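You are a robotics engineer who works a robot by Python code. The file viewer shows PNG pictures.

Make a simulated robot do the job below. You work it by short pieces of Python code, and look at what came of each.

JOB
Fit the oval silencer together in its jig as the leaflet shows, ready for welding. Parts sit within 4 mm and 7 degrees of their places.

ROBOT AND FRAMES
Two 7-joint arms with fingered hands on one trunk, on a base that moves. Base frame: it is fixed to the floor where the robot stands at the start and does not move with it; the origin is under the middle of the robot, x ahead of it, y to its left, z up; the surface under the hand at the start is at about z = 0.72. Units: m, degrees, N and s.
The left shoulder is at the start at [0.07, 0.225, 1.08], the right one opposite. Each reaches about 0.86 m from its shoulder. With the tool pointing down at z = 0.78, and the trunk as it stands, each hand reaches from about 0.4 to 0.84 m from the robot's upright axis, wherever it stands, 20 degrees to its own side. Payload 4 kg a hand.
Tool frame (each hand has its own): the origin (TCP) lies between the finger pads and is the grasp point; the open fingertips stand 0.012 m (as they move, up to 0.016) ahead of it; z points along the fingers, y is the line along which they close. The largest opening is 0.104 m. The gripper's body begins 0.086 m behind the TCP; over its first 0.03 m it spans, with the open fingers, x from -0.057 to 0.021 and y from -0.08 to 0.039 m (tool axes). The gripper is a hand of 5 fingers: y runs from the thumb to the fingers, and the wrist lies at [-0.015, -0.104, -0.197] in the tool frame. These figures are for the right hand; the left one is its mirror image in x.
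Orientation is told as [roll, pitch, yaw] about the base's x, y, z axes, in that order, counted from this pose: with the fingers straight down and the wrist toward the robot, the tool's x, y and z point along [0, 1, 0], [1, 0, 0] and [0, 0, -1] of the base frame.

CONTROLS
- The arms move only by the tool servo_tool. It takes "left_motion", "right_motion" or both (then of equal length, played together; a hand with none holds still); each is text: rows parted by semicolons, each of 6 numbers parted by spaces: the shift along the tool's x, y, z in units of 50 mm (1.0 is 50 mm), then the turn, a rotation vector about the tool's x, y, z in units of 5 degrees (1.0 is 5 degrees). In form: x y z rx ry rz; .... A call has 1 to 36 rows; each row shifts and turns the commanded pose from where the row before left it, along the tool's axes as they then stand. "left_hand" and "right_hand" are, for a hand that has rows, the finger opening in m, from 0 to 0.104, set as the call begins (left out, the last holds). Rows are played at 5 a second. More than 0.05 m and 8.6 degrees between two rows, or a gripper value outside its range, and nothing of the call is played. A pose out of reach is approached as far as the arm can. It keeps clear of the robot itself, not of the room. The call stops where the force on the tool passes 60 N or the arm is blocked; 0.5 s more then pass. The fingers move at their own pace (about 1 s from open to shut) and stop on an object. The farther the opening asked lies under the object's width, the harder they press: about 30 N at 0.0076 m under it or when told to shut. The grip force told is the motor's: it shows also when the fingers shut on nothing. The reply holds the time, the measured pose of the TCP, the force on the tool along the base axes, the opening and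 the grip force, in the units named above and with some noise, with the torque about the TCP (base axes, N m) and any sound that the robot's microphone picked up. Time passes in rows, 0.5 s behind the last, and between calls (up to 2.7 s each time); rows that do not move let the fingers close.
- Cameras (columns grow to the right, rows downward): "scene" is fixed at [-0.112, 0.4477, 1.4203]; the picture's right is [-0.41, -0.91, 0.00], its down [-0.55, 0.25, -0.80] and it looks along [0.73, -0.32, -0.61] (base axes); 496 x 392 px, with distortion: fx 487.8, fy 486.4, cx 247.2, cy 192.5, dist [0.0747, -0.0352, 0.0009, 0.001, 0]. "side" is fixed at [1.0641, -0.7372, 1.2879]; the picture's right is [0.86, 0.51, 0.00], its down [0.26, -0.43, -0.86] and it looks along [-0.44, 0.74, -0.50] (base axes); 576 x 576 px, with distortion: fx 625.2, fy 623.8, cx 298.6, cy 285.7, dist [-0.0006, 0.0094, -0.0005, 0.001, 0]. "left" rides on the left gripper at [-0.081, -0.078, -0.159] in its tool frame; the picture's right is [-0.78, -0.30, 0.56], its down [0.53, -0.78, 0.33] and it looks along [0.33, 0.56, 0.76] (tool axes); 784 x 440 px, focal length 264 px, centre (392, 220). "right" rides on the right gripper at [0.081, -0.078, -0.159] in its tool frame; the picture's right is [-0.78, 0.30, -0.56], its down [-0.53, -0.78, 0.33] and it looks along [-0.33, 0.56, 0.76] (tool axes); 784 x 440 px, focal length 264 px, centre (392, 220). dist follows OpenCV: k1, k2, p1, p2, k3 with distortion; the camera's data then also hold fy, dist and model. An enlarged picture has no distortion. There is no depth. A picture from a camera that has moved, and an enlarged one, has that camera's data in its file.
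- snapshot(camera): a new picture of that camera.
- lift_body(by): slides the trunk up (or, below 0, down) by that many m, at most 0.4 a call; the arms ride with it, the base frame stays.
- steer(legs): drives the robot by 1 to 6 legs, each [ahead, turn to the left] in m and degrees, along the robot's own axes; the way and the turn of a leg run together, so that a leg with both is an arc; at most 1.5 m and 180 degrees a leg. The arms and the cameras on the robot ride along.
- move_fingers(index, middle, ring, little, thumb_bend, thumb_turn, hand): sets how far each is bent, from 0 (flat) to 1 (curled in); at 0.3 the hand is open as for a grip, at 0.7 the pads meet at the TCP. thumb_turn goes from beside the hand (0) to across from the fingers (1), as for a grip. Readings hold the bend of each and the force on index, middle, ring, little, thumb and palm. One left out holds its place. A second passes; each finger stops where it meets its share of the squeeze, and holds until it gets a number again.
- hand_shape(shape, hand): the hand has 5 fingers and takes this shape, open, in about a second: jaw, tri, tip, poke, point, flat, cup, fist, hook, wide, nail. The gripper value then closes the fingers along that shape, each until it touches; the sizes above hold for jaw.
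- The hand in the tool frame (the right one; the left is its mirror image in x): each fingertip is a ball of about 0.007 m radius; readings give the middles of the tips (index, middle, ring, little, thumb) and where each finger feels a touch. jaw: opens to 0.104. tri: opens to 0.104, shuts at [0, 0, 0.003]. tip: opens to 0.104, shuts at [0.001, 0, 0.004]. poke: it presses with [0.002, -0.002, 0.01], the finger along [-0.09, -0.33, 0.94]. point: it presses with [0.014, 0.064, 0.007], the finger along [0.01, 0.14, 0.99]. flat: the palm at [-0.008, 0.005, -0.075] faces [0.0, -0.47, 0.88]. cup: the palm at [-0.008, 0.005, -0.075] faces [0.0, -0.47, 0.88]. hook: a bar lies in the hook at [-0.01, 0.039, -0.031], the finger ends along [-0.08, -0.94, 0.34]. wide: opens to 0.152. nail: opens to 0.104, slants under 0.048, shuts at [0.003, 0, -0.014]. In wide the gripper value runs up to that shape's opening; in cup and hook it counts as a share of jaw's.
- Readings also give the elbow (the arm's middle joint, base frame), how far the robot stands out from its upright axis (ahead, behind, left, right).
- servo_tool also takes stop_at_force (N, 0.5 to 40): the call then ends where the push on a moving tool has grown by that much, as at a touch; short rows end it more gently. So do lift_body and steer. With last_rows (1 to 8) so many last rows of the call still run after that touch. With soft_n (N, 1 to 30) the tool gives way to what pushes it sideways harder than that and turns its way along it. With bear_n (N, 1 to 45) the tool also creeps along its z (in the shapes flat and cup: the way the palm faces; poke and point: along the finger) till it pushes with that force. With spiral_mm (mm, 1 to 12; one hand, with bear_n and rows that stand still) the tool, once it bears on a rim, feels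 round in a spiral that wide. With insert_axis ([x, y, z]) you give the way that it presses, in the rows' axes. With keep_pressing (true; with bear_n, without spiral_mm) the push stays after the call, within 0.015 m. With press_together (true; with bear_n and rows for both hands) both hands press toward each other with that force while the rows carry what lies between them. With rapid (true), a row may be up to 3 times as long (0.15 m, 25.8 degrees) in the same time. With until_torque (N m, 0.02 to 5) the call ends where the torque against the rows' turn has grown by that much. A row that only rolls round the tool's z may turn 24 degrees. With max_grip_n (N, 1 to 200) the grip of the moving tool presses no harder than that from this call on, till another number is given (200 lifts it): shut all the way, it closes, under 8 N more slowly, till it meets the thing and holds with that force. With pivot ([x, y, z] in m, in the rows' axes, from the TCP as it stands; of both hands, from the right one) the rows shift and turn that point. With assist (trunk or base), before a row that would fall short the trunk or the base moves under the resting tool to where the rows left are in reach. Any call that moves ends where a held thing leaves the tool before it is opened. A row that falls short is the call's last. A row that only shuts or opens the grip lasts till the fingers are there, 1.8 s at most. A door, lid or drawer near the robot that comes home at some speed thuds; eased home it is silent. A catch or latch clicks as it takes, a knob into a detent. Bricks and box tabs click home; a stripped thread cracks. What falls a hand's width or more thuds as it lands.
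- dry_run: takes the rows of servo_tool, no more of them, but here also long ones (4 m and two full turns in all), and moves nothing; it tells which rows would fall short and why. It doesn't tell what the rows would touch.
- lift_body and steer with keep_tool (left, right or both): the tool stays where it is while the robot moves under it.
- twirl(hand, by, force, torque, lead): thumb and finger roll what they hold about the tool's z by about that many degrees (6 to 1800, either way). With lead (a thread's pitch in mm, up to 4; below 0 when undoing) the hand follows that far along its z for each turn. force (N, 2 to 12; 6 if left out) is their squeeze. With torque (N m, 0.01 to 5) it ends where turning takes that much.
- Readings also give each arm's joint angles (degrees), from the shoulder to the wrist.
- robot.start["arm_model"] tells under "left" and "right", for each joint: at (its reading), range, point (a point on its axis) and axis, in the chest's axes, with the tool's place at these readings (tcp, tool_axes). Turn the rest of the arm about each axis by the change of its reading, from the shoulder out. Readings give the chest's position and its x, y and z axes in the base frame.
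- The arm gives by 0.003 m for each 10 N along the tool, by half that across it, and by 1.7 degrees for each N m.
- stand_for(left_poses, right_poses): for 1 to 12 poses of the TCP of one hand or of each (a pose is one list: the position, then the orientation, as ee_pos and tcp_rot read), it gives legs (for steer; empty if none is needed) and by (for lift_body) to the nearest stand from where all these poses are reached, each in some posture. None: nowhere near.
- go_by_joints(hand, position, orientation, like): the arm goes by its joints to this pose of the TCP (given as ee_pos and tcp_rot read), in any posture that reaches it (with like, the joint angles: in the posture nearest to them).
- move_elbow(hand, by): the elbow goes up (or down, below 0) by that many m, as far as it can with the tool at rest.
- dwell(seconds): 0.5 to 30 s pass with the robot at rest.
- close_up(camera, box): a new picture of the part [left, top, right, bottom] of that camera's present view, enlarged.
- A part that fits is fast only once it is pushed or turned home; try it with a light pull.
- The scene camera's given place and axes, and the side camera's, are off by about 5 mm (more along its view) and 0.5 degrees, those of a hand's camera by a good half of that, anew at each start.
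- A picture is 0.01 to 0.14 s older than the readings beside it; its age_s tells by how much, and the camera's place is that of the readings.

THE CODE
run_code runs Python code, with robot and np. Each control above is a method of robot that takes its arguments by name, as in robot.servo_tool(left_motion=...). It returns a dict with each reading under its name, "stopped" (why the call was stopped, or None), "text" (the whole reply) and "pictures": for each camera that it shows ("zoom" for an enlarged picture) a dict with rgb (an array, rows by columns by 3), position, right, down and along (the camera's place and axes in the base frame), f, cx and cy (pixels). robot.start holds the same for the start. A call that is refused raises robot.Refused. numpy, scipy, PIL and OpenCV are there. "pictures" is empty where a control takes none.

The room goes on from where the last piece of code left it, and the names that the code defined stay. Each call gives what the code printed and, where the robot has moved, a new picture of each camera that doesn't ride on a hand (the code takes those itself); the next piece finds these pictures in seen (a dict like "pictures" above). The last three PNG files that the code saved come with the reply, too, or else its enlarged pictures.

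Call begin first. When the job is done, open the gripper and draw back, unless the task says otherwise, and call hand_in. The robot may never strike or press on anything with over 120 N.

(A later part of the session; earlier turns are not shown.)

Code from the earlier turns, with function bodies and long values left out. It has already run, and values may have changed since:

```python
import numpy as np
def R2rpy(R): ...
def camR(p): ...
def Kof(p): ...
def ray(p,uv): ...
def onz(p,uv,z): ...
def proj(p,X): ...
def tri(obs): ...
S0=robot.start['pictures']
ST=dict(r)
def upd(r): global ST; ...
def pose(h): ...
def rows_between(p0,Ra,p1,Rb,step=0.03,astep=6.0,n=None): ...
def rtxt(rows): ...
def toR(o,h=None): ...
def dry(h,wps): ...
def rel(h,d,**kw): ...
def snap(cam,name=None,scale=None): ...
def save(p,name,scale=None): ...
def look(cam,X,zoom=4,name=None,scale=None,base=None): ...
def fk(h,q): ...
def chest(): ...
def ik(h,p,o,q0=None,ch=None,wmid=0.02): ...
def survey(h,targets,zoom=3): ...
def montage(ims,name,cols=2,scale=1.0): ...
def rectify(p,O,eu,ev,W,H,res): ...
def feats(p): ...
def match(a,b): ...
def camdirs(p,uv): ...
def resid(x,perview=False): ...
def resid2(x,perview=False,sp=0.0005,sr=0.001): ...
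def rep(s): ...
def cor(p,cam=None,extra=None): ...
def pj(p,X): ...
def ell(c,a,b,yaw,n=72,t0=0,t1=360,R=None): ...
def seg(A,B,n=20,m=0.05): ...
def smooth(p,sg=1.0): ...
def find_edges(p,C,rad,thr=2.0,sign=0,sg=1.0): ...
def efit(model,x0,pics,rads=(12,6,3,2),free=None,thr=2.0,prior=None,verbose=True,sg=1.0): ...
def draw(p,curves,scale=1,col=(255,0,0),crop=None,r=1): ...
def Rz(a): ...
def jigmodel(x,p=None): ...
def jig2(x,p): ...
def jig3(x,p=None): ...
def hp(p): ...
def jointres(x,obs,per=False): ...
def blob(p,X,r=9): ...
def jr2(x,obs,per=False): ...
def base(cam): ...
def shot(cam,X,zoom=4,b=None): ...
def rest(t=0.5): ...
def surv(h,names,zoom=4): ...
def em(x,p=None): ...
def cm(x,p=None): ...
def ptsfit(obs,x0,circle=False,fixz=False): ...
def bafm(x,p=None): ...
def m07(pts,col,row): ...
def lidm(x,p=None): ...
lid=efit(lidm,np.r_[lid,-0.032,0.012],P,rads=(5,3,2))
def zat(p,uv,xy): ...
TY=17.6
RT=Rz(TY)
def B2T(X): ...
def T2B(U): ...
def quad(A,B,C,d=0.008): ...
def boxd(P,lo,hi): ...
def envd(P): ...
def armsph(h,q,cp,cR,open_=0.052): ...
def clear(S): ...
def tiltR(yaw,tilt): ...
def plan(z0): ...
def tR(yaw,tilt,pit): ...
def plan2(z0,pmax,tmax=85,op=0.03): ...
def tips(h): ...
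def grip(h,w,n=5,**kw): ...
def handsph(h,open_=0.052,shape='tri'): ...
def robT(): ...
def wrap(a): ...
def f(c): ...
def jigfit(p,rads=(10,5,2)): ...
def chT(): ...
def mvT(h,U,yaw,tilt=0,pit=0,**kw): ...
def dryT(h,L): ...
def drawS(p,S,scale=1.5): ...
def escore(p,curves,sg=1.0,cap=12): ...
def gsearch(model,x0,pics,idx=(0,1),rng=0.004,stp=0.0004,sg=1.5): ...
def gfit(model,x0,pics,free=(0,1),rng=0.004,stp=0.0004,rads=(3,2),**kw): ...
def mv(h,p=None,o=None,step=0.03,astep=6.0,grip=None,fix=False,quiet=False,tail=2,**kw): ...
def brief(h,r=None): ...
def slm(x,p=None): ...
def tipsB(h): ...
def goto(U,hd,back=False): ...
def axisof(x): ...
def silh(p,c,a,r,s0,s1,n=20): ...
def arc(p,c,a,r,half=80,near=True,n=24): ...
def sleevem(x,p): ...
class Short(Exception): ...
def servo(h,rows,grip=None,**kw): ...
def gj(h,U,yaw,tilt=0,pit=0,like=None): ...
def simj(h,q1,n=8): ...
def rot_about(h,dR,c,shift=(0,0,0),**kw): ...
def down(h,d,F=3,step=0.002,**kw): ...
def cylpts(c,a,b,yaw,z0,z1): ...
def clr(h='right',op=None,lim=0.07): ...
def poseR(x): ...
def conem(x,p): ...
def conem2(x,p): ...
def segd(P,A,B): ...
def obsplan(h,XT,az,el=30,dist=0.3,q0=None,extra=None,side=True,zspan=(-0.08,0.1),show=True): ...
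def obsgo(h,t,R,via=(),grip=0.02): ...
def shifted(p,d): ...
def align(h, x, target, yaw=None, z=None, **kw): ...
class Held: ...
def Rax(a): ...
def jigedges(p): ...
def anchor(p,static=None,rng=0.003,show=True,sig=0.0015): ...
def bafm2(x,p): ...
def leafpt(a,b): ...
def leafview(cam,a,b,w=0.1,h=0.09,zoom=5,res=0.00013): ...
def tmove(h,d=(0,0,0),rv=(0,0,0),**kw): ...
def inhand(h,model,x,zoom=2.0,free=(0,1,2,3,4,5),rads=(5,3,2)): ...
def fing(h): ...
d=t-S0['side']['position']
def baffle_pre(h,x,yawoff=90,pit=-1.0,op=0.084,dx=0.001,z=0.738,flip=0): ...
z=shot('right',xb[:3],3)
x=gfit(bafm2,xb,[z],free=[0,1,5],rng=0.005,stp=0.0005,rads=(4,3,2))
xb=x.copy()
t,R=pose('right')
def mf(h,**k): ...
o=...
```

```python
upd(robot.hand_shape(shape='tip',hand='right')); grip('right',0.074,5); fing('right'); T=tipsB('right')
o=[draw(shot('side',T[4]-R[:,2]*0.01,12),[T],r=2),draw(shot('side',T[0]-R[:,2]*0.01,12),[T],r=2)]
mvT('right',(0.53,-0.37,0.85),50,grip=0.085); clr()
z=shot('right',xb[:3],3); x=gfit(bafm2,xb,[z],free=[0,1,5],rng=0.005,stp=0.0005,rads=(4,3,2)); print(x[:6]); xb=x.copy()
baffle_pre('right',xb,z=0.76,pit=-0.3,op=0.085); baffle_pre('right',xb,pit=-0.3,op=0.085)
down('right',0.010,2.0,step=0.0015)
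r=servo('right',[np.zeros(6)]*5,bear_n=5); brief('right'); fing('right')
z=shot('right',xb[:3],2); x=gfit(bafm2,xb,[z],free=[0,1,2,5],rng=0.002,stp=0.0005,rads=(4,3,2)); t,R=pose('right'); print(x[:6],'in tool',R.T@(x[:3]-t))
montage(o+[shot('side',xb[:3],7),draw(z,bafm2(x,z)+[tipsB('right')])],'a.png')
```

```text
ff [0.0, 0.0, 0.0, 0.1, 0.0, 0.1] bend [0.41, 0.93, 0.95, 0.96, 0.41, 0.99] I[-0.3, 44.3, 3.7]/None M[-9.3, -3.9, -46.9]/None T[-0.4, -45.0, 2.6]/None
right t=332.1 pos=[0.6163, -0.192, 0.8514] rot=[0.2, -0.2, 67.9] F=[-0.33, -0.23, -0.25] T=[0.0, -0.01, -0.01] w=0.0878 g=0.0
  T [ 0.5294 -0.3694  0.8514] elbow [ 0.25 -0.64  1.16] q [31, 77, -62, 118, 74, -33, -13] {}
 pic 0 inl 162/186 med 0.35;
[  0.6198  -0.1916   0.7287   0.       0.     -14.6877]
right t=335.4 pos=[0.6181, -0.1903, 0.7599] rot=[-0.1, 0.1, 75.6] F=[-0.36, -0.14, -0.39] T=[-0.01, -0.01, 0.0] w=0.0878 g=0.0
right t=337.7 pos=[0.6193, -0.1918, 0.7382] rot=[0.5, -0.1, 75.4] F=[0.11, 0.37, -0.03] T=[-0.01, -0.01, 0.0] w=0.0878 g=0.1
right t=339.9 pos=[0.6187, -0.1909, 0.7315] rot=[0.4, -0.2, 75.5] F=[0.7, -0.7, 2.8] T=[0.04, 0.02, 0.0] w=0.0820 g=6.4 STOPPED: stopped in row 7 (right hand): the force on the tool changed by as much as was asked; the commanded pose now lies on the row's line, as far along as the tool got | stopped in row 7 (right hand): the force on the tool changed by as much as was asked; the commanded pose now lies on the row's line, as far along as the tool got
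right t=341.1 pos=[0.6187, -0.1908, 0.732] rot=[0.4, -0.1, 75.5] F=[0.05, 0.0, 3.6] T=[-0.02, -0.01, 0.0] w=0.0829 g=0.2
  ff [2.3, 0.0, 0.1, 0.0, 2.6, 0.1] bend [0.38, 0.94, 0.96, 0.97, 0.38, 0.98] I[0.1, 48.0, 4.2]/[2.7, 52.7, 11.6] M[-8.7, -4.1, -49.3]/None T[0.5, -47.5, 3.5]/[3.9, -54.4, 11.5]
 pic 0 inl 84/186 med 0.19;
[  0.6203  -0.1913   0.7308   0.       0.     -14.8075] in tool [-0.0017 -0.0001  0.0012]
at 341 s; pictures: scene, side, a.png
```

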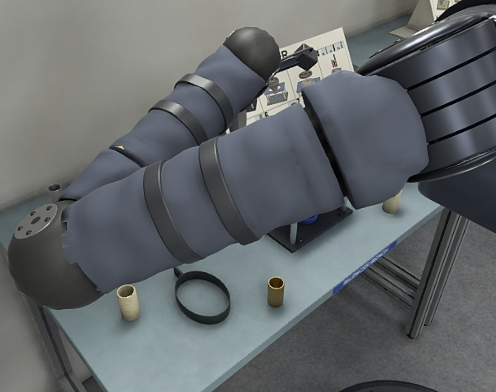

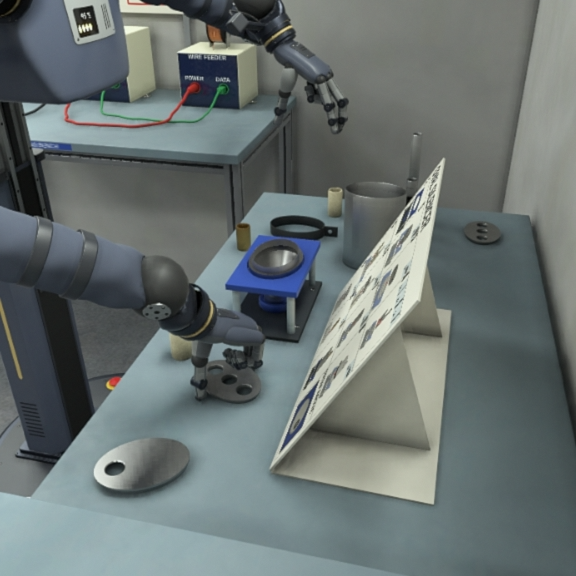

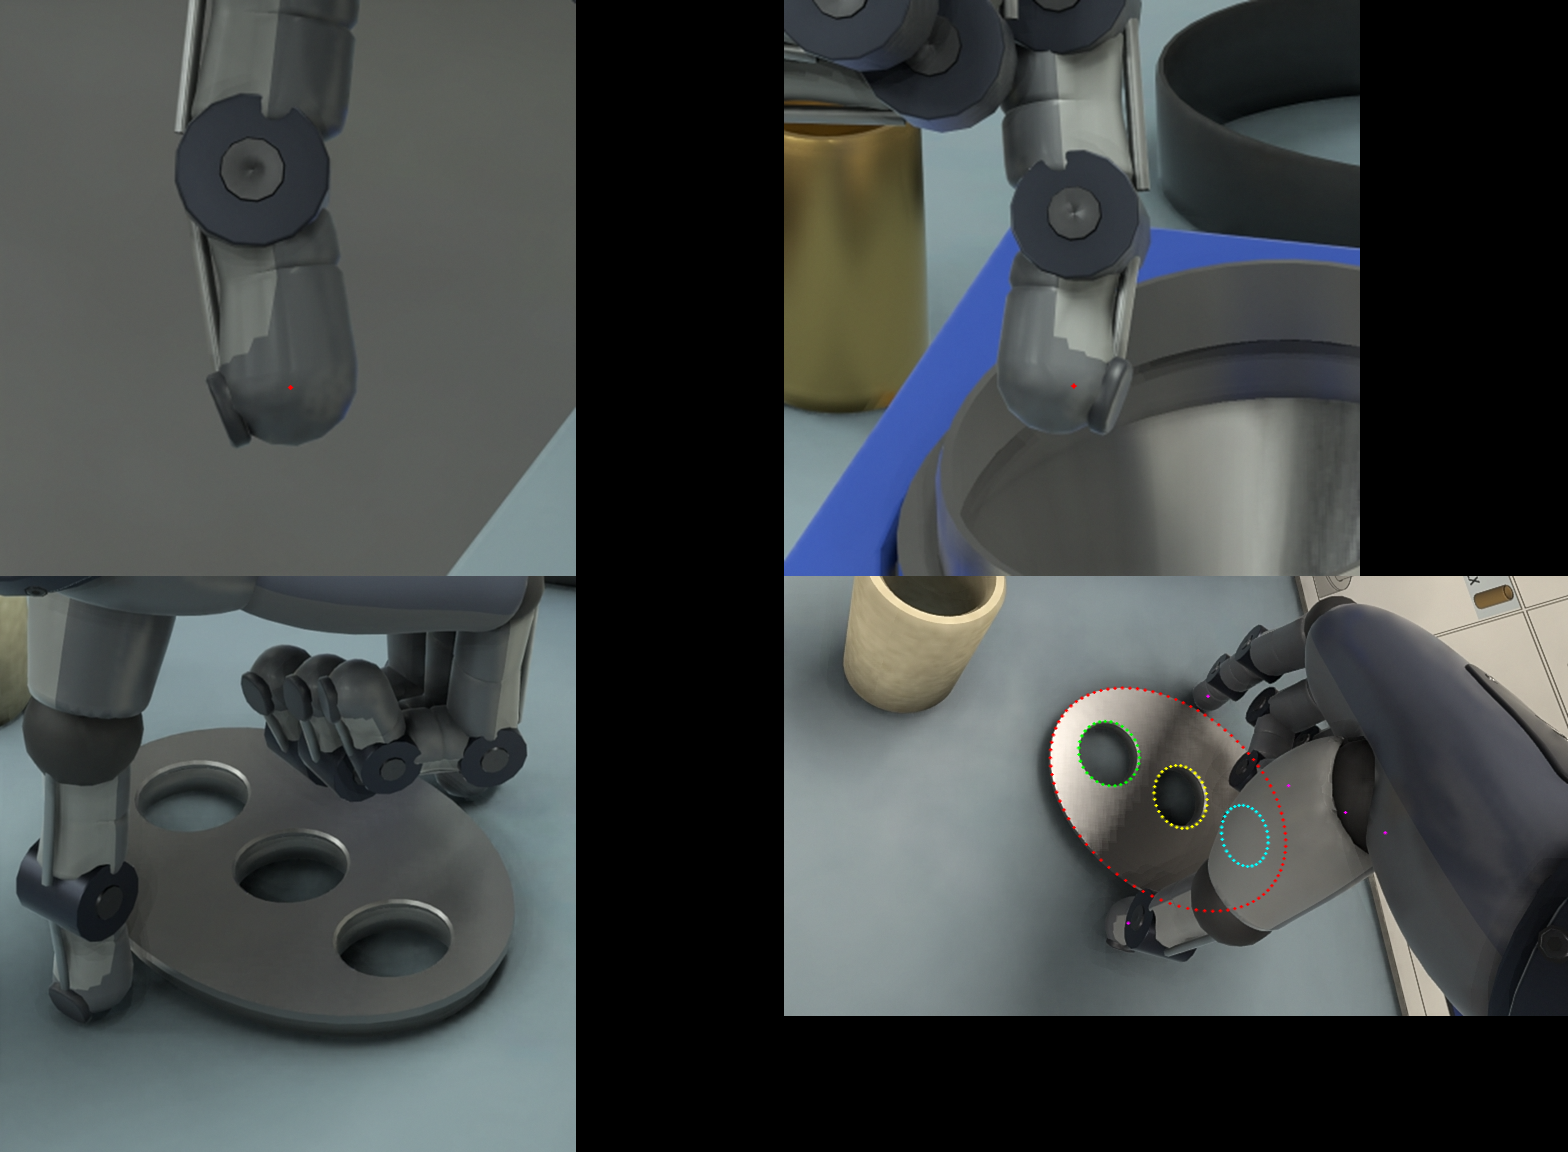

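```python
r=servo('right',[np.zeros(6)]*10,0.0,bear_n=5,max_grip_n=12); brief('right'); fing('right')
o=[shot('side',xb[:3],7)]
r=servo('right',[np.array([0,0,-0.1,0,0,0])]*2+[np.zeros(6)]*3); brief('right'); fing('right')
montage(o+[shot('side',xb[:3],7)],'a.png')
```

```text
right t=343.5 pos=[0.6183, -0.1897, 0.7313] rot=[0.4, -0.2, 75.6] F=[-0.14, -0.49, 5.38] T=[0.04, -0.02, 0.01] w=0.0707 g=11.8
  ff [13.5, 0.0, 0.0, 0.0, 12.3, 0.1] bend [0.43, 1.0, 1.0, 1.0, 0.43, 1.0] I[-0.7, 41.1, 3.5]/[1.3, 39.5, 6.0] M[-8.9, -2.7, -59.4]/None T[-0.3, -42.5, 3.3]/[1.4, -39.4, 5.1]
right t=344.6 pos=[0.6177, -0.1918, 0.7408] rot=[0.5, -0.1, 75.6] F=[0.04, -0.1, -1.13] T=[0.0, -0.01, -0.03] w=0.0708 g=12.2
  ff [10.2, 0.1, 0.1, 0.0, 10.2, 0.0] bend [0.43, 1.0, 1.0, 1.0, 0.43, 1.0] I[0.0, 41.3, 4.3]/[0.2, 36.4, 3.9] M[-8.9, -2.7, -59.4]/None T[0.1, -42.2, 3.0]/[0.0, -37.2, 3.1]
at 345 s; pictures: scene, side, a.png
```

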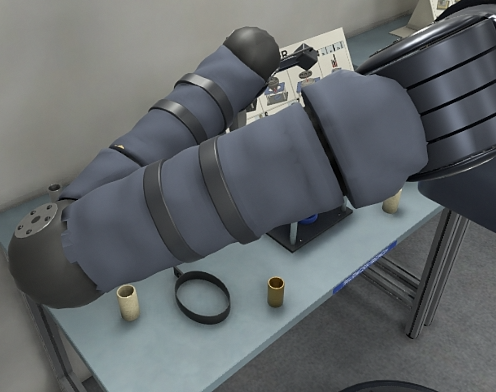

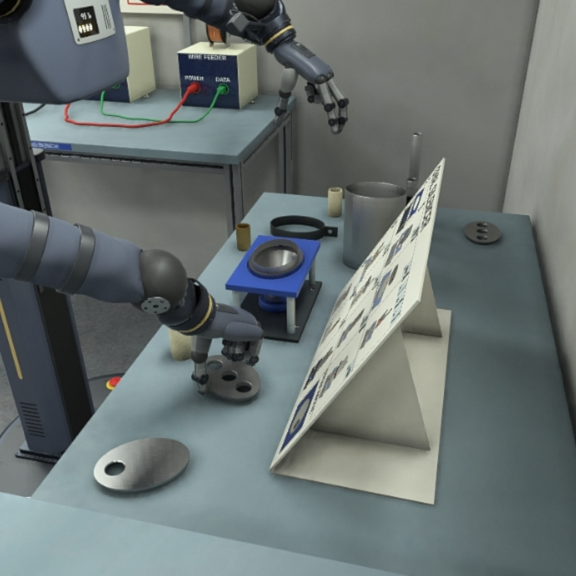

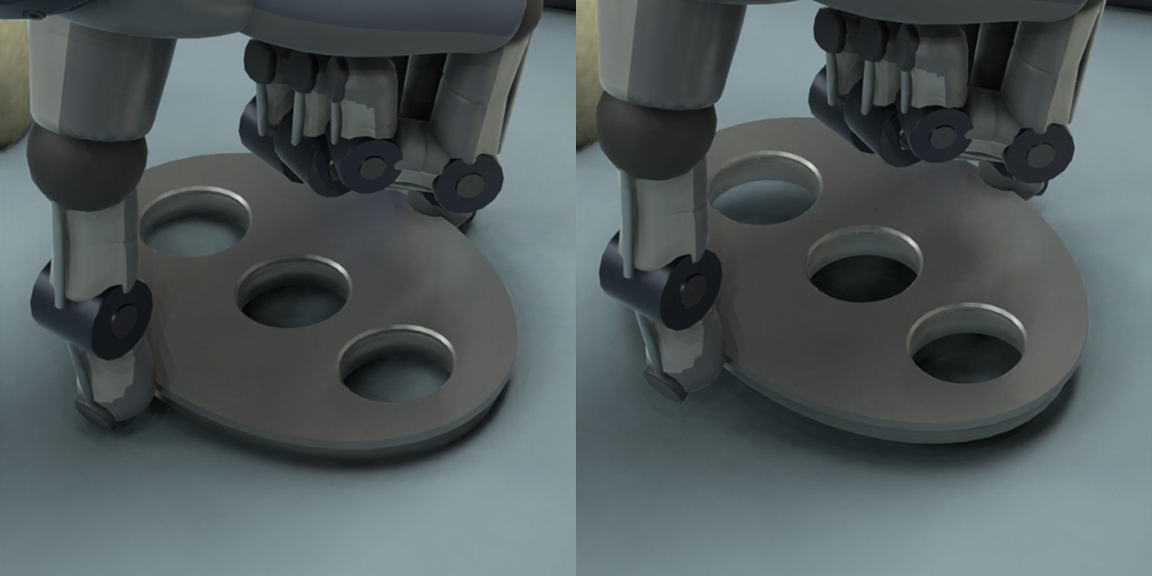

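```python
x[2]+=0.0085
for i in range(3):
    z=shot('right',x[:3],2.0); s_=shot('side',x[:3],7)
    x=efit(bafm2,gsearch(bafm2,x,[z],rng=0.002,stp=0.0005),[z],free=[0,1,2,3,4,5],rads=(6,4,3,2)); t,R=pose('right')
    print(' in tool',(R.T@(x[:3]-t)*1000).round(2),x[3:6]); 
    x2=efit(bafm2,x,[z,s_],free=[0,1,2,3,4,5],rads=(8,6,4,3,2)); print(' both',(R.T@(x2[:3]-t)*1000).round(2),x2[3:6])
    rest(3); brief('right'); fing('right')
montage([draw(z,bafm2(x,z)),draw(s_,bafm2(x2,z))],'a.png')
```

```text
pic 0 inl 78/186 med 0.24;
 in tool [-2.73  1.13  4.47] [  3.9192  -0.5011 -14.0858]
 pic 0 inl 52/186 med 0.67; pic 1 inl 104/186 med 0.28;
 both [-2.44  0.46  4.54] [  3.0906  -1.0966 -14.3592]
right t=347.6 pos=[0.6174, -0.1899, 0.7394] rot=[0.4, -0.2, 75.6] F=[-0.04, -0.03, -0.67] T=[-0.03, 0.04, 0.0] w=0.0137 g=0.0
  ff [1.0, 0.0, 0.0, 0.0, 1.5, 0.0] bend [0.63, 0.93, 0.95, 0.96, 0.66, 1.0] I[-0.1, 15.5, 3.9]/[3.2, 17.0, 12.8] M[-7.8, -4.6, -46.9]/None T[-0.4, -16.5, 3.4]/[3.4, -18.8, 12.9]
 pic 0 inl 29/186 med 0.55;
 in tool [-3.55 -5.24  2.69] [  6.1026  -2.8256 -11.9924]
 pic 0 inl 31/186 med 0.52; pic 1 inl 24/186 med 0.59;
 both [-3.52 -5.51  3.56] [  6.4322  -4.8727 -10.2917]
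right t=350.6 pos=[0.6181, -0.1923, 0.7398] rot=[0.4, -0.1, 75.6] F=[0.05, 0.18, 0.64] T=[0.04, 0.0, 0.0] w=0.0001 g=12.0
  ff [0.0, 0.0, 0.1, 0.0, 0.0, 0.0] bend [0.69, 0.93, 0.95, 0.96, 0.7, 1.0] I[1.8, 3.7, 4.4]/None M[-8.1, -3.9, -48.4]/None T[-0.5, -7.3, 4.3]/None
 pic 0 inl 104/186 med 0.15;
 in tool [-0.39 -0.51 10.72] [  0.4833  -0.093  -14.0014]
 pic 0 inl 90/186 med 0.47; pic 1 inl 46/186 med 0.66;
 both [-0.49 -0.49 11.68] [  0.8354  -0.1576 -14.7189]
right t=355.6 pos=[0.6181, -0.1924, 0.7397] rot=[0.4, -0.1, 75.6] F=[0.03, -0.03, 0.03] T=[-0.01, -0.01, -0.03] w=0.0001 g=11.6
  ff [0.1, 0.0, 0.1, 0.0, 0.1, 0.0] bend [0.69, 0.93, 0.95, 0.96, 0.7, 1.0] I[1.8, 3.7, 4.4]/None M[-8.1, -3.9, -48.4]/None T[-0.5, -7.3, 4.3]/None
at 356 s; pictures: scene, side, a.png
```

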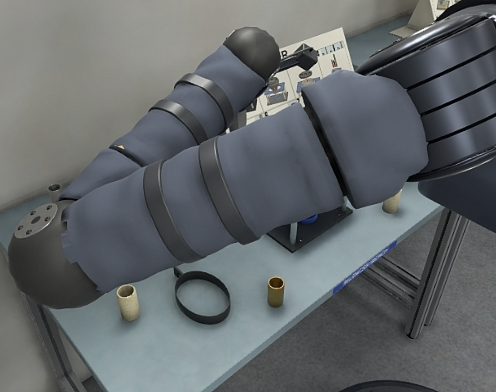

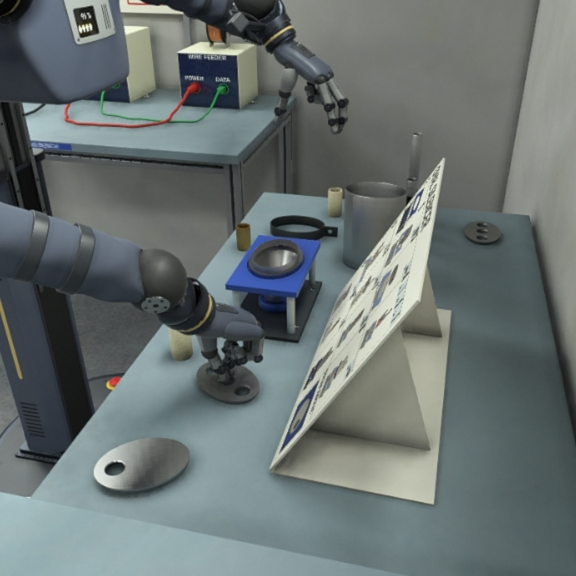

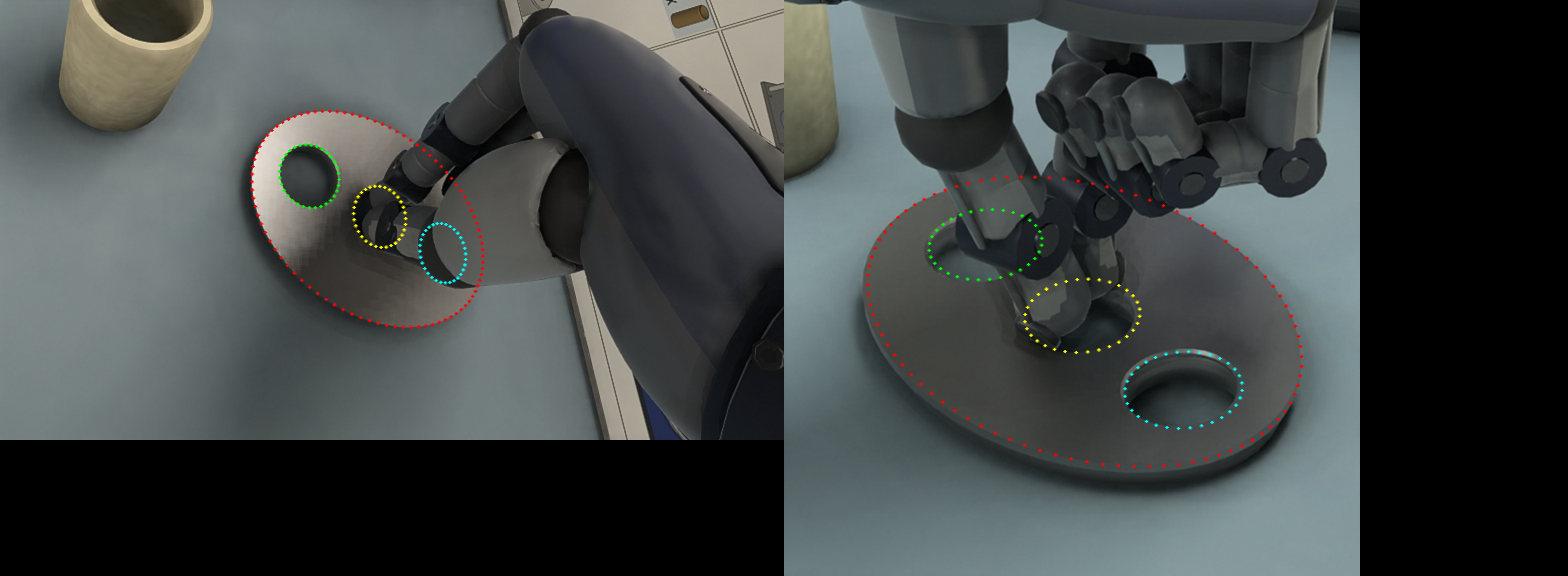

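```python
rel('right',(0,0,0.012),step=0.006,quiet=True)
mvT('right',(0.50,-0.47,0.86),25,grip=0.086); clr()
def lidm2(x,p):
    R=poseR(x); c=x[:3]; u=R[:,0]
    return [ell(c,x[6],x[7],0,90,R=R),ell(c+x[8]*u,x[9],x[9],0,32,R=R)]
xl=np.r_[lid[:2],0.7325,0,0,lid[5],0.056,0.040,-0.032,0.0117]
b=base('right'); zl=shot('right',xl[:3],3,b); sl=shot('side',xl[:3],5)
xl=gfit(lidm2,xl,[zl],free=[0,1,5],rng=0.004,stp=0.0005,rads=(4,3,2)); print(xl,B2T(xl[:3]))
z=shot('right',xb[:3],3,b); xb=gfit(bafm2,xb,[z],free=[0,1,5],rng=0.005,stp=0.0005,rads=(4,3,2)); print(xb[:6],B2T(xb[:3]))
LY=xl[5]-TY; LT=B2T(xl[:3]); nL=Rz(LY)[:,1]; DT=LT+nL*(0.040+0.053+0.007); print(LY,DT)
dryT('right',[((0.533,-0.37,0.80),58),((0.533,-0.37,0.731),58),((DT[0],DT[1],0.731),LY)])
montage([b,draw(zl,lidm2(xl,z)),draw(z,bafm2(xb,z))],'a.png')
```

```text
right t=360.5 pos=[0.619, -0.2954, 0.8593] rot=[-0.1, 0.0, 42.5] F=[0.11, -0.21, 0.26] T=[-0.01, 0.03, 0.01] w=0.0893 g=0.1
  T [ 0.5007 -0.4687  0.8593] elbow [ 0.2  -0.66  1.25] q [19, 95, -60, 122, 49, -18, 28] {}
 pic 0 inl 66/122 med 0.37;
[ 0.6283 -0.3737  0.7325  0.      0.     46.2632  0.056   0.04   -0.032   0.0117] [ 0.4859 -0.5462  0.7325]
 pic 0 inl 164/186 med 0.40;
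[  0.6198  -0.194    0.7287   0.       0.     -14.4746] [ 0.5321 -0.3723  0.7287]
28.66315007315532 [ 0.438  -0.4584  0.7325]
every row is in reach
at 361 s; pictures: scene, side, a.png
```

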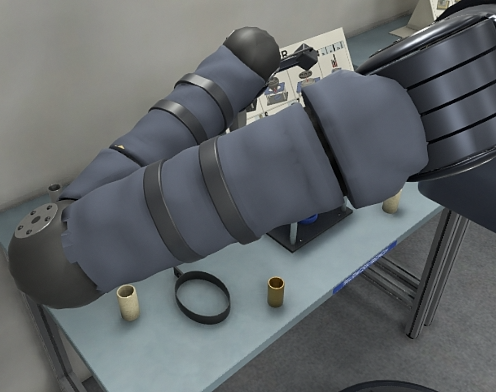

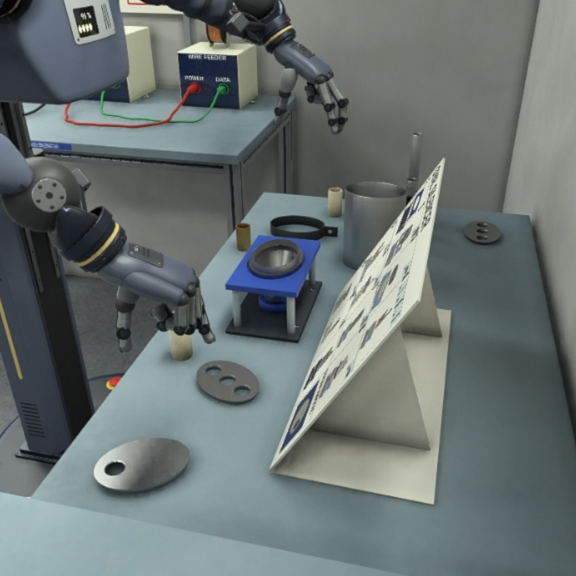

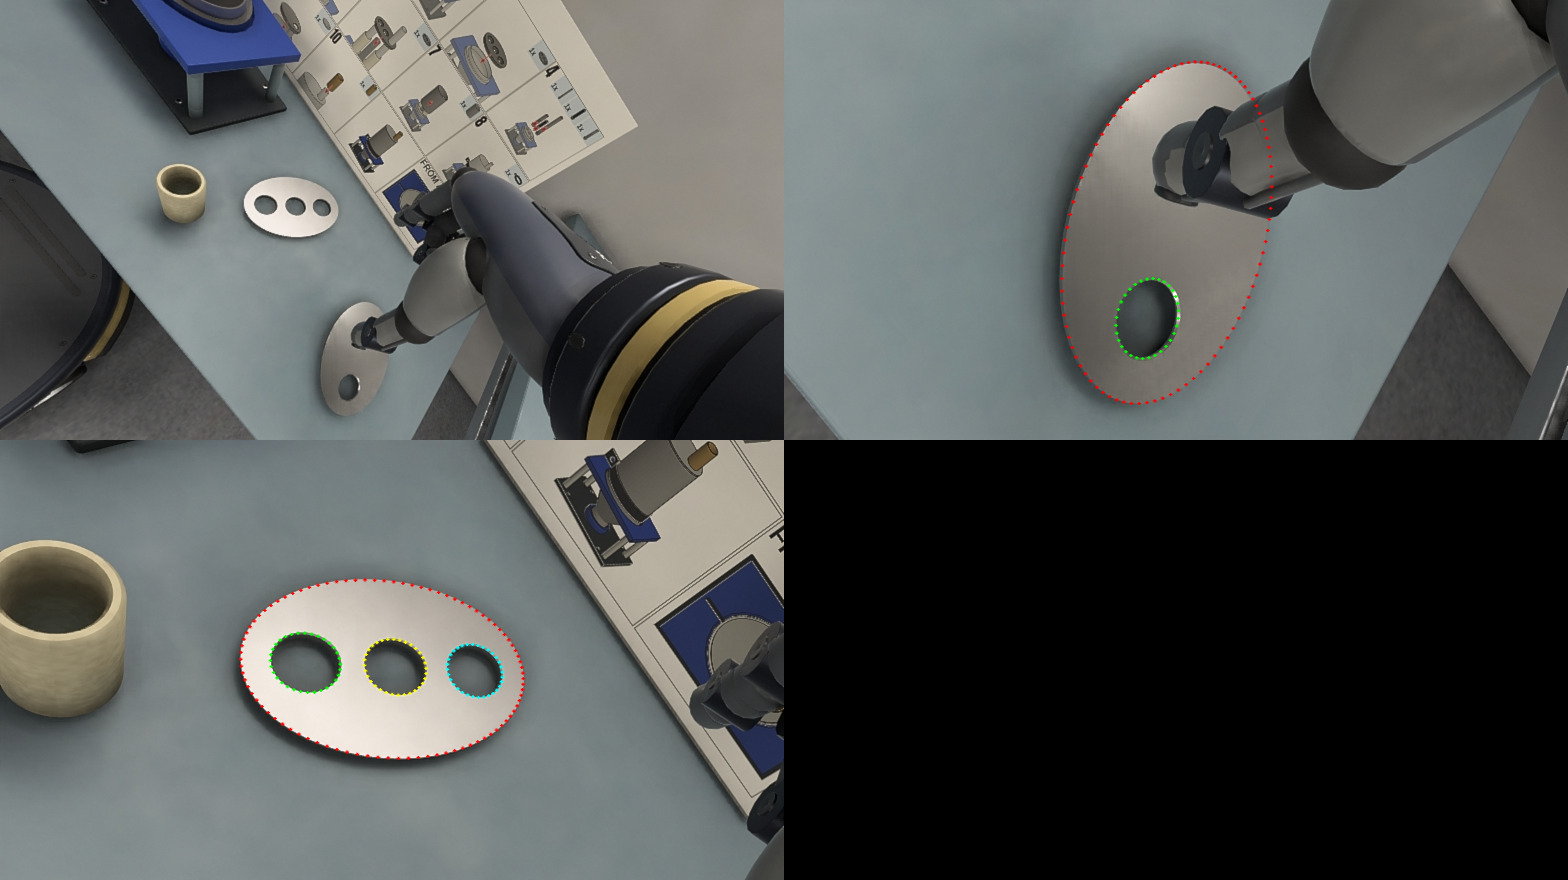

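```python
mvT('right',(0.53,-0.38,0.82),55,quiet=True)
baffle_pre('right',xb,z=0.76,pit=-0.3,op=0.086,dx=0); baffle_pre('right',xb,pit=-0.3,op=0.086,dx=0)
down('right',0.010,2.0,step=0.0015)
r=servo('right',[np.zeros(6)]*10,0.0,bear_n=3,max_grip_n=7); brief('right'); fing('right')
t,R=pose('right'); tgt=np.r_[T2B(DT)[:2],t[2]]; Rt=Rz(wrap(xl[5]-(xb[5]+90)))@R
rows=rows_between(t,R,tgt,Rt,0.006,1.5); print(len(rows))
r=servo('right',rows+[np.zeros(6)]*2,bear_n=3); brief('right'); fing('right'); clr()
t,R=pose('right'); x=xb.copy(); x[:2]=t[:2]; x[5]=xl[5]-90
z=shot('right',x[:3],1.8); x=gfit(bafm2,x,[z],free=[0,1,5],rng=0.003,stp=0.0005,rads=(5,3,2)); print(x[:6],'in tool',R.T@(x[:3]-t))
montage([draw(z,bafm2(x,z)+lidm2(xl,z)),draw(shot('side',x[:3],4),bafm2(x,z)+lidm2(xl,z))],'a.png')
```

```text
right t=366.7 pos=[0.6195, -0.1953, 0.7602] rot=[0.1, -0.4, 75.8] F=[0.25, -0.03, 0.09] T=[0.01, 0.01, -0.01] w=0.0893 g=0.1
right t=370.2 pos=[0.6201, -0.1935, 0.7398] rot=[-0.4, -0.3, 75.2] F=[-0.05, -0.05, -0.08] T=[-0.01, 0.02, 0.02] w=0.0893 g=0.1
right t=372.4 pos=[0.6197, -0.1931, 0.7329] rot=[-0.5, -0.3, 75.2] F=[-0.7, -0.2, 4.1] T=[-0.03, 0.04, 0.01] w=0.0851 g=11.7 STOPPED: stopped in row 7 (right hand): the force on the tool changed by as much as was asked; the commanded pose now lies on the row's line, as far along as the tool got | stopped in row 7 (right hand): the force on the tool changed by as much as was asked; the commanded pose now lies on the row's line, as far along as the tool got
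right t=374.6 pos=[0.6195, -0.192, 0.7303] rot=[-0.4, -0.3, 75.2] F=[-0.37, -0.49, 2.74] T=[-0.03, 0.03, 0.0] w=0.0752 g=7.1
  ff [6.8, 0.0, 0.1, 0.0, 7.4, 0.1] bend [0.41, 1.0, 1.0, 1.0, 0.44, 1.0] I[0.0, 43.8, 4.8]/[0.9, 41.7, 5.7] M[-7.4, -3.3, -58.4]/None T[0.5, -40.6, 2.5]/[2.0, -38.4, 5.9]
22
right t=379.6 pos=[0.5559, -0.3055, 0.7311] rot=[-0.4, -0.1, 46.1] F=[0.28, 0.86, 2.93] T=[0.01, -0.01, -0.02] w=0.0736 g=7.6
  ff [7.4, 0.1, 0.0, 0.0, 7.2, 0.0] bend [0.4, 1.0, 1.0, 1.0, 0.44, 1.0] I[0.4, 45.3, 5.4]/[1.3, 43.7, 5.9] M[-7.4, -3.3, -58.4]/None T[0.7, -39.8, 2.9]/[0.9, -36.8, 5.4]
  T [ 0.4375 -0.4593  0.7311] elbow [ 0.16 -0.64  1.14] q [-32, 74, -22, 111, 29, -13, 25] {'table': (-0.001, 0)}
 pic 0 inl 97/186 med 0.31;
[  0.5571  -0.301    0.7287   0.       0.     -42.9714] in tool [0.0022 0.0041 0.0024]
at 380 s; pictures: scene, side, a.png
```

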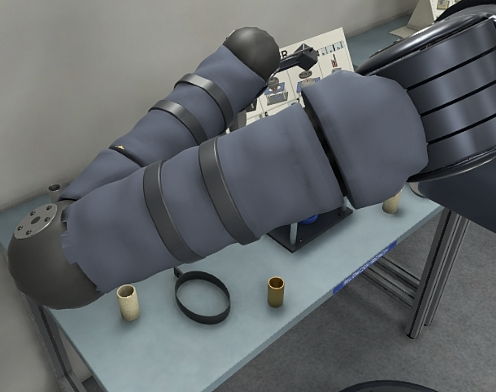

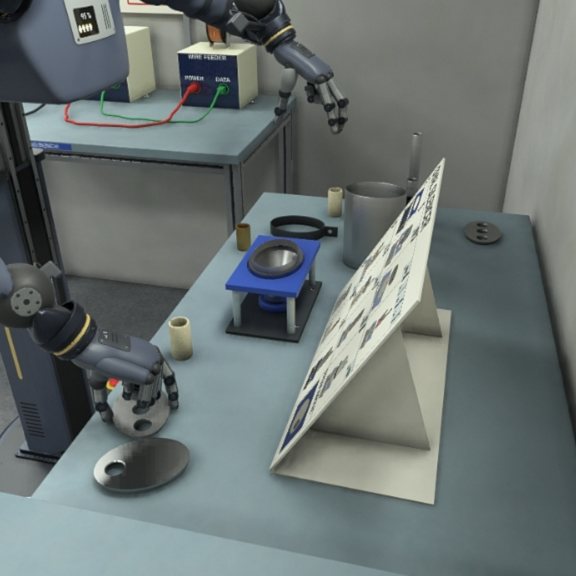

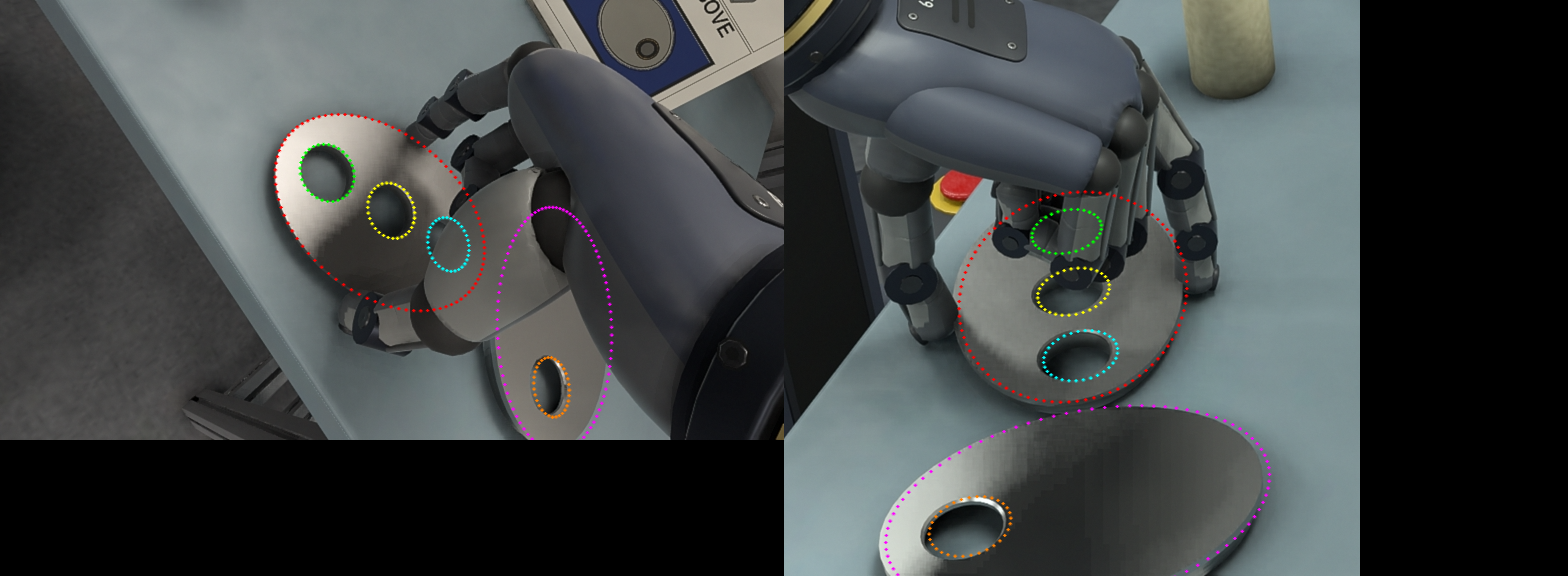

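```python
xb=x.copy()
grip('right',0.088,4); rel('right',(0,0,0.02),step=0.007,quiet=True)
r=upd(robot.move_elbow(hand='right',by=-0.1)); clr()
def centre_on(h,model,x,want,zoom=1.8,n=3,tol=0.0005,free=(0,1,5),rng=0.003):
    for i in range(n+1):
        z=shot(h,x[:3],zoom); x=gfit(model,x,[z],free=free,rng=rng,stp=0.0005,rads=(5,3,2),verbose=False); t,R=pose(h); e=R.T@(x[:3]-t)
        print('  in tool',(e*1000).round(2),'yaw diff %.2f'%wrap(x[5]-ST[h+'_tcp_rot'][2]))
        d=np.r_[e[:2]-np.array(want),0]
        if np.linalg.norm(d)<tol or i==n: break
        tmove(h,d,quiet=True)
    return x,z
baffle_pre('right',xb,pit=-0.3,op=0.088,dx=0,z=0.736)
xb,z=centre_on('right',bafm2,xb,(0,0))
down('right',0.008,2.0,step=0.0015)
xb,z=centre_on('right',bafm2,xb,(0,0),n=0); clr()
t,R=pose('right')
def hoprows(R,d,up=0.018,fwd=0.044,dn=0.009):
    U=np.array([0,0,1.]); seq=[U*up*0.5,U*up*0.5+d*0.003,d*(fwd-0.003)*0.5,d*(fwd-0.003)*0.5,-U*dn,U*0]
    return [np.r_[R.T@s/0.05,0,0,0] for s in seq]
dh=T2B(-nL); print(robot.dry_run(right_motion=rtxt(hoprows(R,dh)))['text'].split('\n')[0])
```

```text
T [ 0.438  -0.4608  0.7506] elbow [ 0.07 -0.58  1.07] q [-42, 50, 8, 114, 59, -35, -24] {'table': (0.018, 0)}
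right t=386.8 pos=[0.557, -0.2999, 0.7365] rot=[0.1, -0.3, 47.1] F=[0.03, -0.15, -0.18] T=[0.01, 0.03, -0.02] w=0.0868 g=0.1
  in tool [-1.1  -3.78  7.83] yaw diff -90.12
  in tool [1.27 0.71 6.75] yaw diff -90.59
  in tool [-2.08  1.93  7.35] yaw diff -89.46
  in tool [ 1.42 -1.02  7.24] yaw diff -89.93
right t=390.9 pos=[0.5586, -0.3032, 0.7298] rot=[0.1, -0.3, 47.1] F=[-0.9, -0.5, 0.8] T=[0.0, 0.03, 0.0] w=0.0868 g=0.1 STOPPED: stopped in row 6 (right hand): the force on the tool changed by as much as was asked; the commanded pose now lies on the row's line, as far along as the tool got | stopped in row 6 (right hand): the force on the tool changed by as much as was asked; the commanded pose now lies on the row's line, as far along as the tool got
  in tool [ 2.29 -2.29  1.14] yaw diff -89.88
  T [ 0.4408 -0.4579  0.7298] elbow [ 0.08 -0.58  1.06] q [-38, 50, 4, 110, 62, -34, -28] {'table': (-0.002, 4)}
every row is in reach
at 391 s; pictures: scene, side, 703_zoom.png, 706_zoom.png, 709_zoom.png
```

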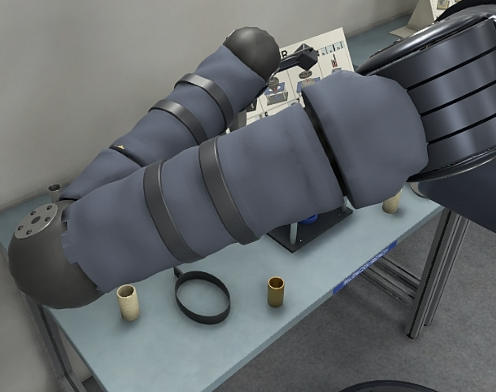

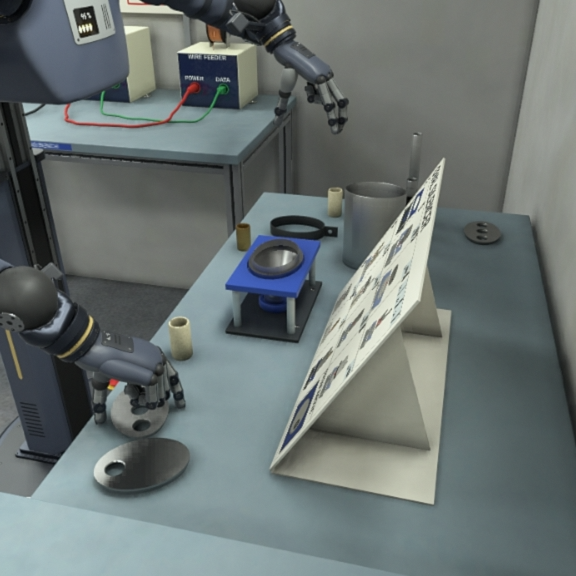

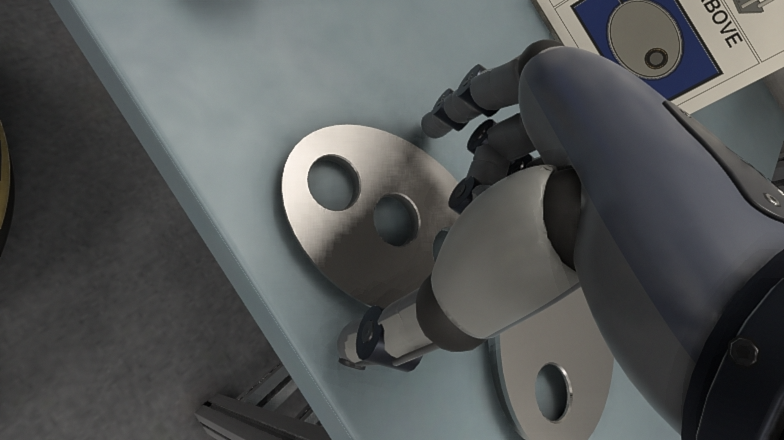

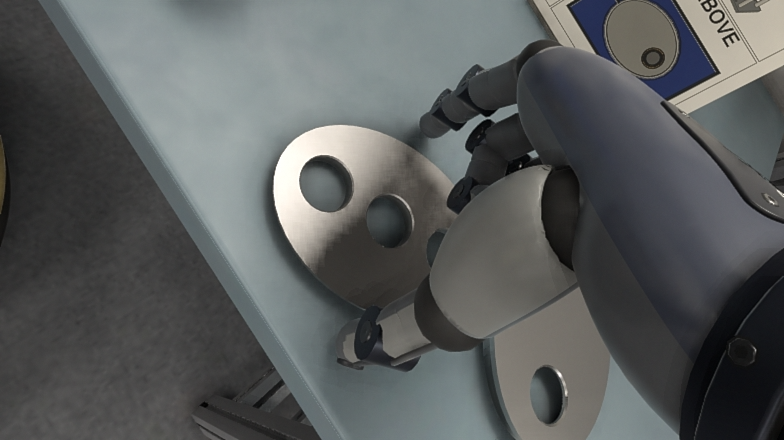

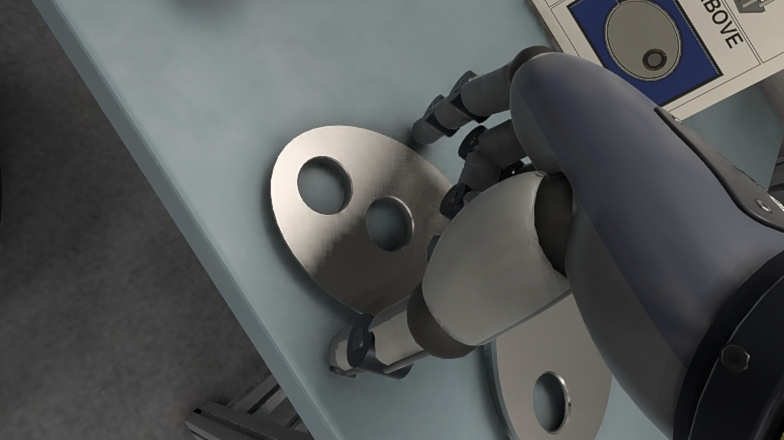

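```python
rel('right',(0,0,0.012),step=0.006,quiet=True); rest(1)
t0,R0_=pose('right'); cmd=np.zeros(3); x=xb.copy(); c0=None
def logstep(d):
    global cmd,x,c0
    cmd=cmd+d; servo('right',[np.r_[np.array(d)/0.05,0,0,0],np.zeros(6),np.zeros(6)])
    z=shot('right',x[:3],1.8); x=efit(bafm2,x,[z],free=[0,1,5],rads=(5,3,2),verbose=False); t,R=pose('right'); e=R0_.T@(x[:3]-t)
    if c0 is None: c0=e
    print('cmd',(cmd*1000).round(1),'meas',(R0_.T@(t-t0)*1000).round(2),'cam',((c0-e)[:2]*1000).round(2),ST['right_tcp_rot'],ST['chest position'])
logstep(np.zeros(3))
for d in [(0.5,0,0)]*5+[(0,0,0)]*2+[(-0.5,0,0)]*5+[(0,0.5,0)]*4+[(0,-0.5,0)]*4+[(0,0,0)]*2: logstep(np.array(d)/1000)
save(z,'a.png',0.3)
```

```text
cmd [0. 0. 0.] meas [-0.  -0.   0.1] cam [0. 0.] [0.1, -0.3, 47.1] [0.1468, -0.0563, 1.2345]
cmd [0.5 0.  0. ] meas [ 0.07 -0.07  0.1 ] cam [ 0.08 -0.03] [0.1, -0.3, 47.1] [0.1468, -0.0563, 1.2345]
cmd [1. 0. 0.] meas [ 0.5 -0.2  0.5] cam [1.62 1.85] [0.1, -0.3, 47.1] [0.1468, -0.0563, 1.2345]
cmd [1.5 0.  0. ] meas [ 0.5 -0.2  0.6] cam [1.61 1.87] [0.1, -0.3, 47.1] [0.1468, -0.0563, 1.2345]
cmd [2. 0. 0.] meas [1.59 1.12 0.31] cam [2.6  2.54] [0.1, -0.3, 47.1] [0.1468, -0.0563, 1.2345]
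cmd [2.5 0.  0. ] meas [1.44 1.11 0.31] cam [2.41 2.57] [0.1, -0.3, 47.1] [0.1468, -0.0563, 1.2345]
cmd [2.5 0.  0. ] meas [1.44 1.11 0.31] cam [2.43 2.49] [0.1, -0.3, 47.1] [0.1468, -0.0563, 1.2345]
cmd [2.5 0.  0. ] meas [1.44 1.11 0.31] cam [2.43 2.53] [0.1, -0.3, 47.1] [0.1468, -0.0563, 1.2345]
cmd [2. 0. 0.] meas [1.44 1.11 0.31] cam [2.46 2.5 ] [0.1, -0.3, 47.1] [0.1468, -0.0563, 1.2345]
cmd [1.5 0.  0. ] meas [ 0.3   1.36 -0.09] cam [0.57 2.57] [0.1, -0.3, 47.1] [0.1468, -0.0563, 1.2345]
cmd [1. 0. 0.] meas [ 0.37  1.43 -0.09] cam [0.69 2.62] [0.1, -0.3, 47.1] [0.1468, -0.0563, 1.2345]
cmd [0.5 0.  0. ] meas [-0.05 -0.5  -0.2 ] cam [0.41 2.34] [0.1, -0.3, 47.1] [0.1467, -0.0563, 1.2345]
cmd [0. 0. 0.] meas [-0.34 -0.51 -0.  ] cam [0.06 2.33] [0.1, -0.3, 47.1] [0.1468, -0.0563, 1.2345]
cmd [0.  0.5 0. ] meas [-0.62  1.39 -0.09] cam [0.15 3.79] [0.1, -0.3, 47.1] [0.1468, -0.0563, 1.2345]
cmd [0. 1. 0.] meas [-0.93  2.38 -0.89] cam [0.08 4.45] [0.1, -0.3, 47.1] [0.1468, -0.0563, 1.2345]
cmd [0.  1.5 0. ] meas [-0.86  2.31 -0.79] cam [0.13 4.39] [0.1, -0.3, 47.1] [0.1468, -0.0563, 1.2345]
cmd [0. 2. 0.] meas [-0.86  2.31 -0.79] cam [0.13 4.35] [0.1, -0.3, 47.1] [0.1468, -0.0563, 1.2345]
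cmd [0.  1.5 0. ] meas [-0.86  2.31 -0.79] cam [0.13 4.39] [0.1, -0.3, 47.1] [0.1468, -0.0563, 1.2345]
cmd [0. 1. 0.] meas [-0.86  2.31 -0.89] cam [0.1  4.38] [0.1, -0.3, 47.1] [0.1468, -0.0563, 1.2345]
cmd [0.  0.5 0. ] meas [-1.    0.24  0.4 ] cam [0.1  2.54] [0.1, -0.3, 47.1] [0.1468, -0.0563, 1.2345]
cmd [0. 0. 0.] meas [-1.01  0.39  0.4 ] cam [0.05 2.64] [0.1, -0.3, 47.1] [0.1468, -0.0563, 1.2345]
cmd [0. 0. 0.] meas [-1.01  0.39  0.4 ] cam [0.05 2.64] [0.1, -0.3, 47.1] [0.1468, -0.0563, 1.2345]
cmd [0. 0. 0.] meas [-1.01  0.39  0.4 ] cam [0.11 2.68] [0.1, -0.3, 47.1] [0.1468, -0.0563, 1.2345]
at 409 s; pictures: scene, side, a.png
```

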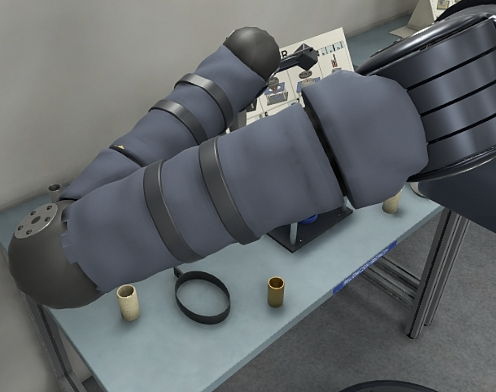

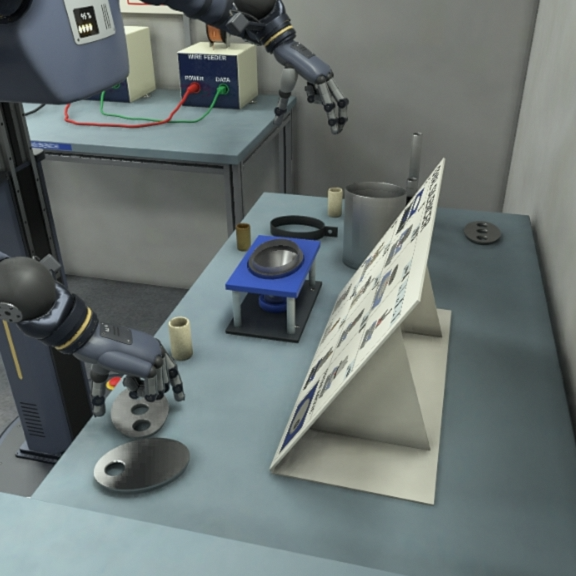

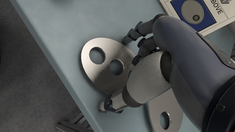

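```python
def centre_on(h,model,x,want,zoom=1.8,n=4,tol=(0.0008,0.0012),free=(0,1,5),rng=0.003,gain=0.55):
    for i in range(n+1):
        z=shot(h,x[:3],zoom); x=gfit(model,x,[z],free=free,rng=rng,stp=0.0005,rads=(5,3,2),verbose=False); t,R=pose(h); e=R.T@(x[:3]-t)
        print('  in tool',(e*1000).round(2),'yaw diff %.2f'%wrap(x[5]-ST[h+'_tcp_rot'][2]))
        d=np.r_[e[:2]-np.array(want),0]
        if (abs(d[0])<tol[0] and abs(d[1])<tol[1]) or i==n: break
        tmove(h,d*gain,quiet=True)
    return x,z
tmove('right',(0,0,0.007),quiet=True)
xb,z=centre_on('right',bafm2,x,(0,0))
down('right',0.009,2.0,step=0.0015)
xb,z=centre_on('right',bafm2,xb,(0,0),n=0)
r=servo('right',[np.zeros(6)]*10,0.0,bear_n=4,max_grip_n=12); brief('right'); fing('right')
xb,z=centre_on('right',bafm2,xb,(0,0),n=0)
s_=shot('side',xb[:3],4); x1=gfit(bafm2,xb,[s_],free=[0,1,5],rads=(4,2)); x2=gfit(lidm2,xl,[s_],free=[0,1,5],rads=(4,2))
print('gap',(x1[:3]-x2[:3])@T2B(nL)-0.093,'lateral',(x1[:3]-x2[:3])@Rz(xl[5])[:,0])
montage([draw(z,bafm2(xb,z)),draw(s_,bafm2(x1,z)+lidm2(x2,z))],'a.png')
```

```text
in tool [ 1.9  -0.    7.15] yaw diff -89.76
  in tool [ 0.03 -0.67  6.94] yaw diff -89.57
right t=412.2 pos=[0.5574, -0.3025, 0.7306] rot=[0.1, -0.3, 47.1] F=[0.7, 0.1, 1.3] T=[-0.03, 0.0, 0.02] w=0.0868 g=0.1 STOPPED: stopped in row 6 (right hand): the force on the tool changed by as much as was asked; the commanded pose now lies on the row's line, as far along as the tool got | stopped in row 6 (right hand): the force on the tool changed by as much as was asked; the commanded pose now lies on the row's line, as far along as the tool got
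  in tool [ 0.92 -1.03  1.94] yaw diff -89.73
right t=414.7 pos=[0.5564, -0.3021, 0.7305] rot=[0.1, -0.3, 47.2] F=[0.53, -0.29, 4.26] T=[-0.02, 0.02, 0.02] w=0.0681 g=12.0
  ff [14.6, 0.0, 0.0, 0.0, 14.7, 0.0] bend [0.45, 1.0, 1.0, 1.0, 0.42, 1.0] I[-0.3, 39.8, 4.3]/[0.1, 36.8, 4.7] M[-8.2, -3.1, -58.3]/None T[-0.8, -43.6, 2.3]/[1.1, -40.6, 4.1]
  in tool [0.38 0.09 1.85] yaw diff -89.50
 pic 0 inl 83/186 med 0.44;
 pic 0 inl 65/122 med 0.27;
gap 0.009872967038745017 lateral 0.002226342300324171
at 415 s; pictures: scene, side, a.png
```

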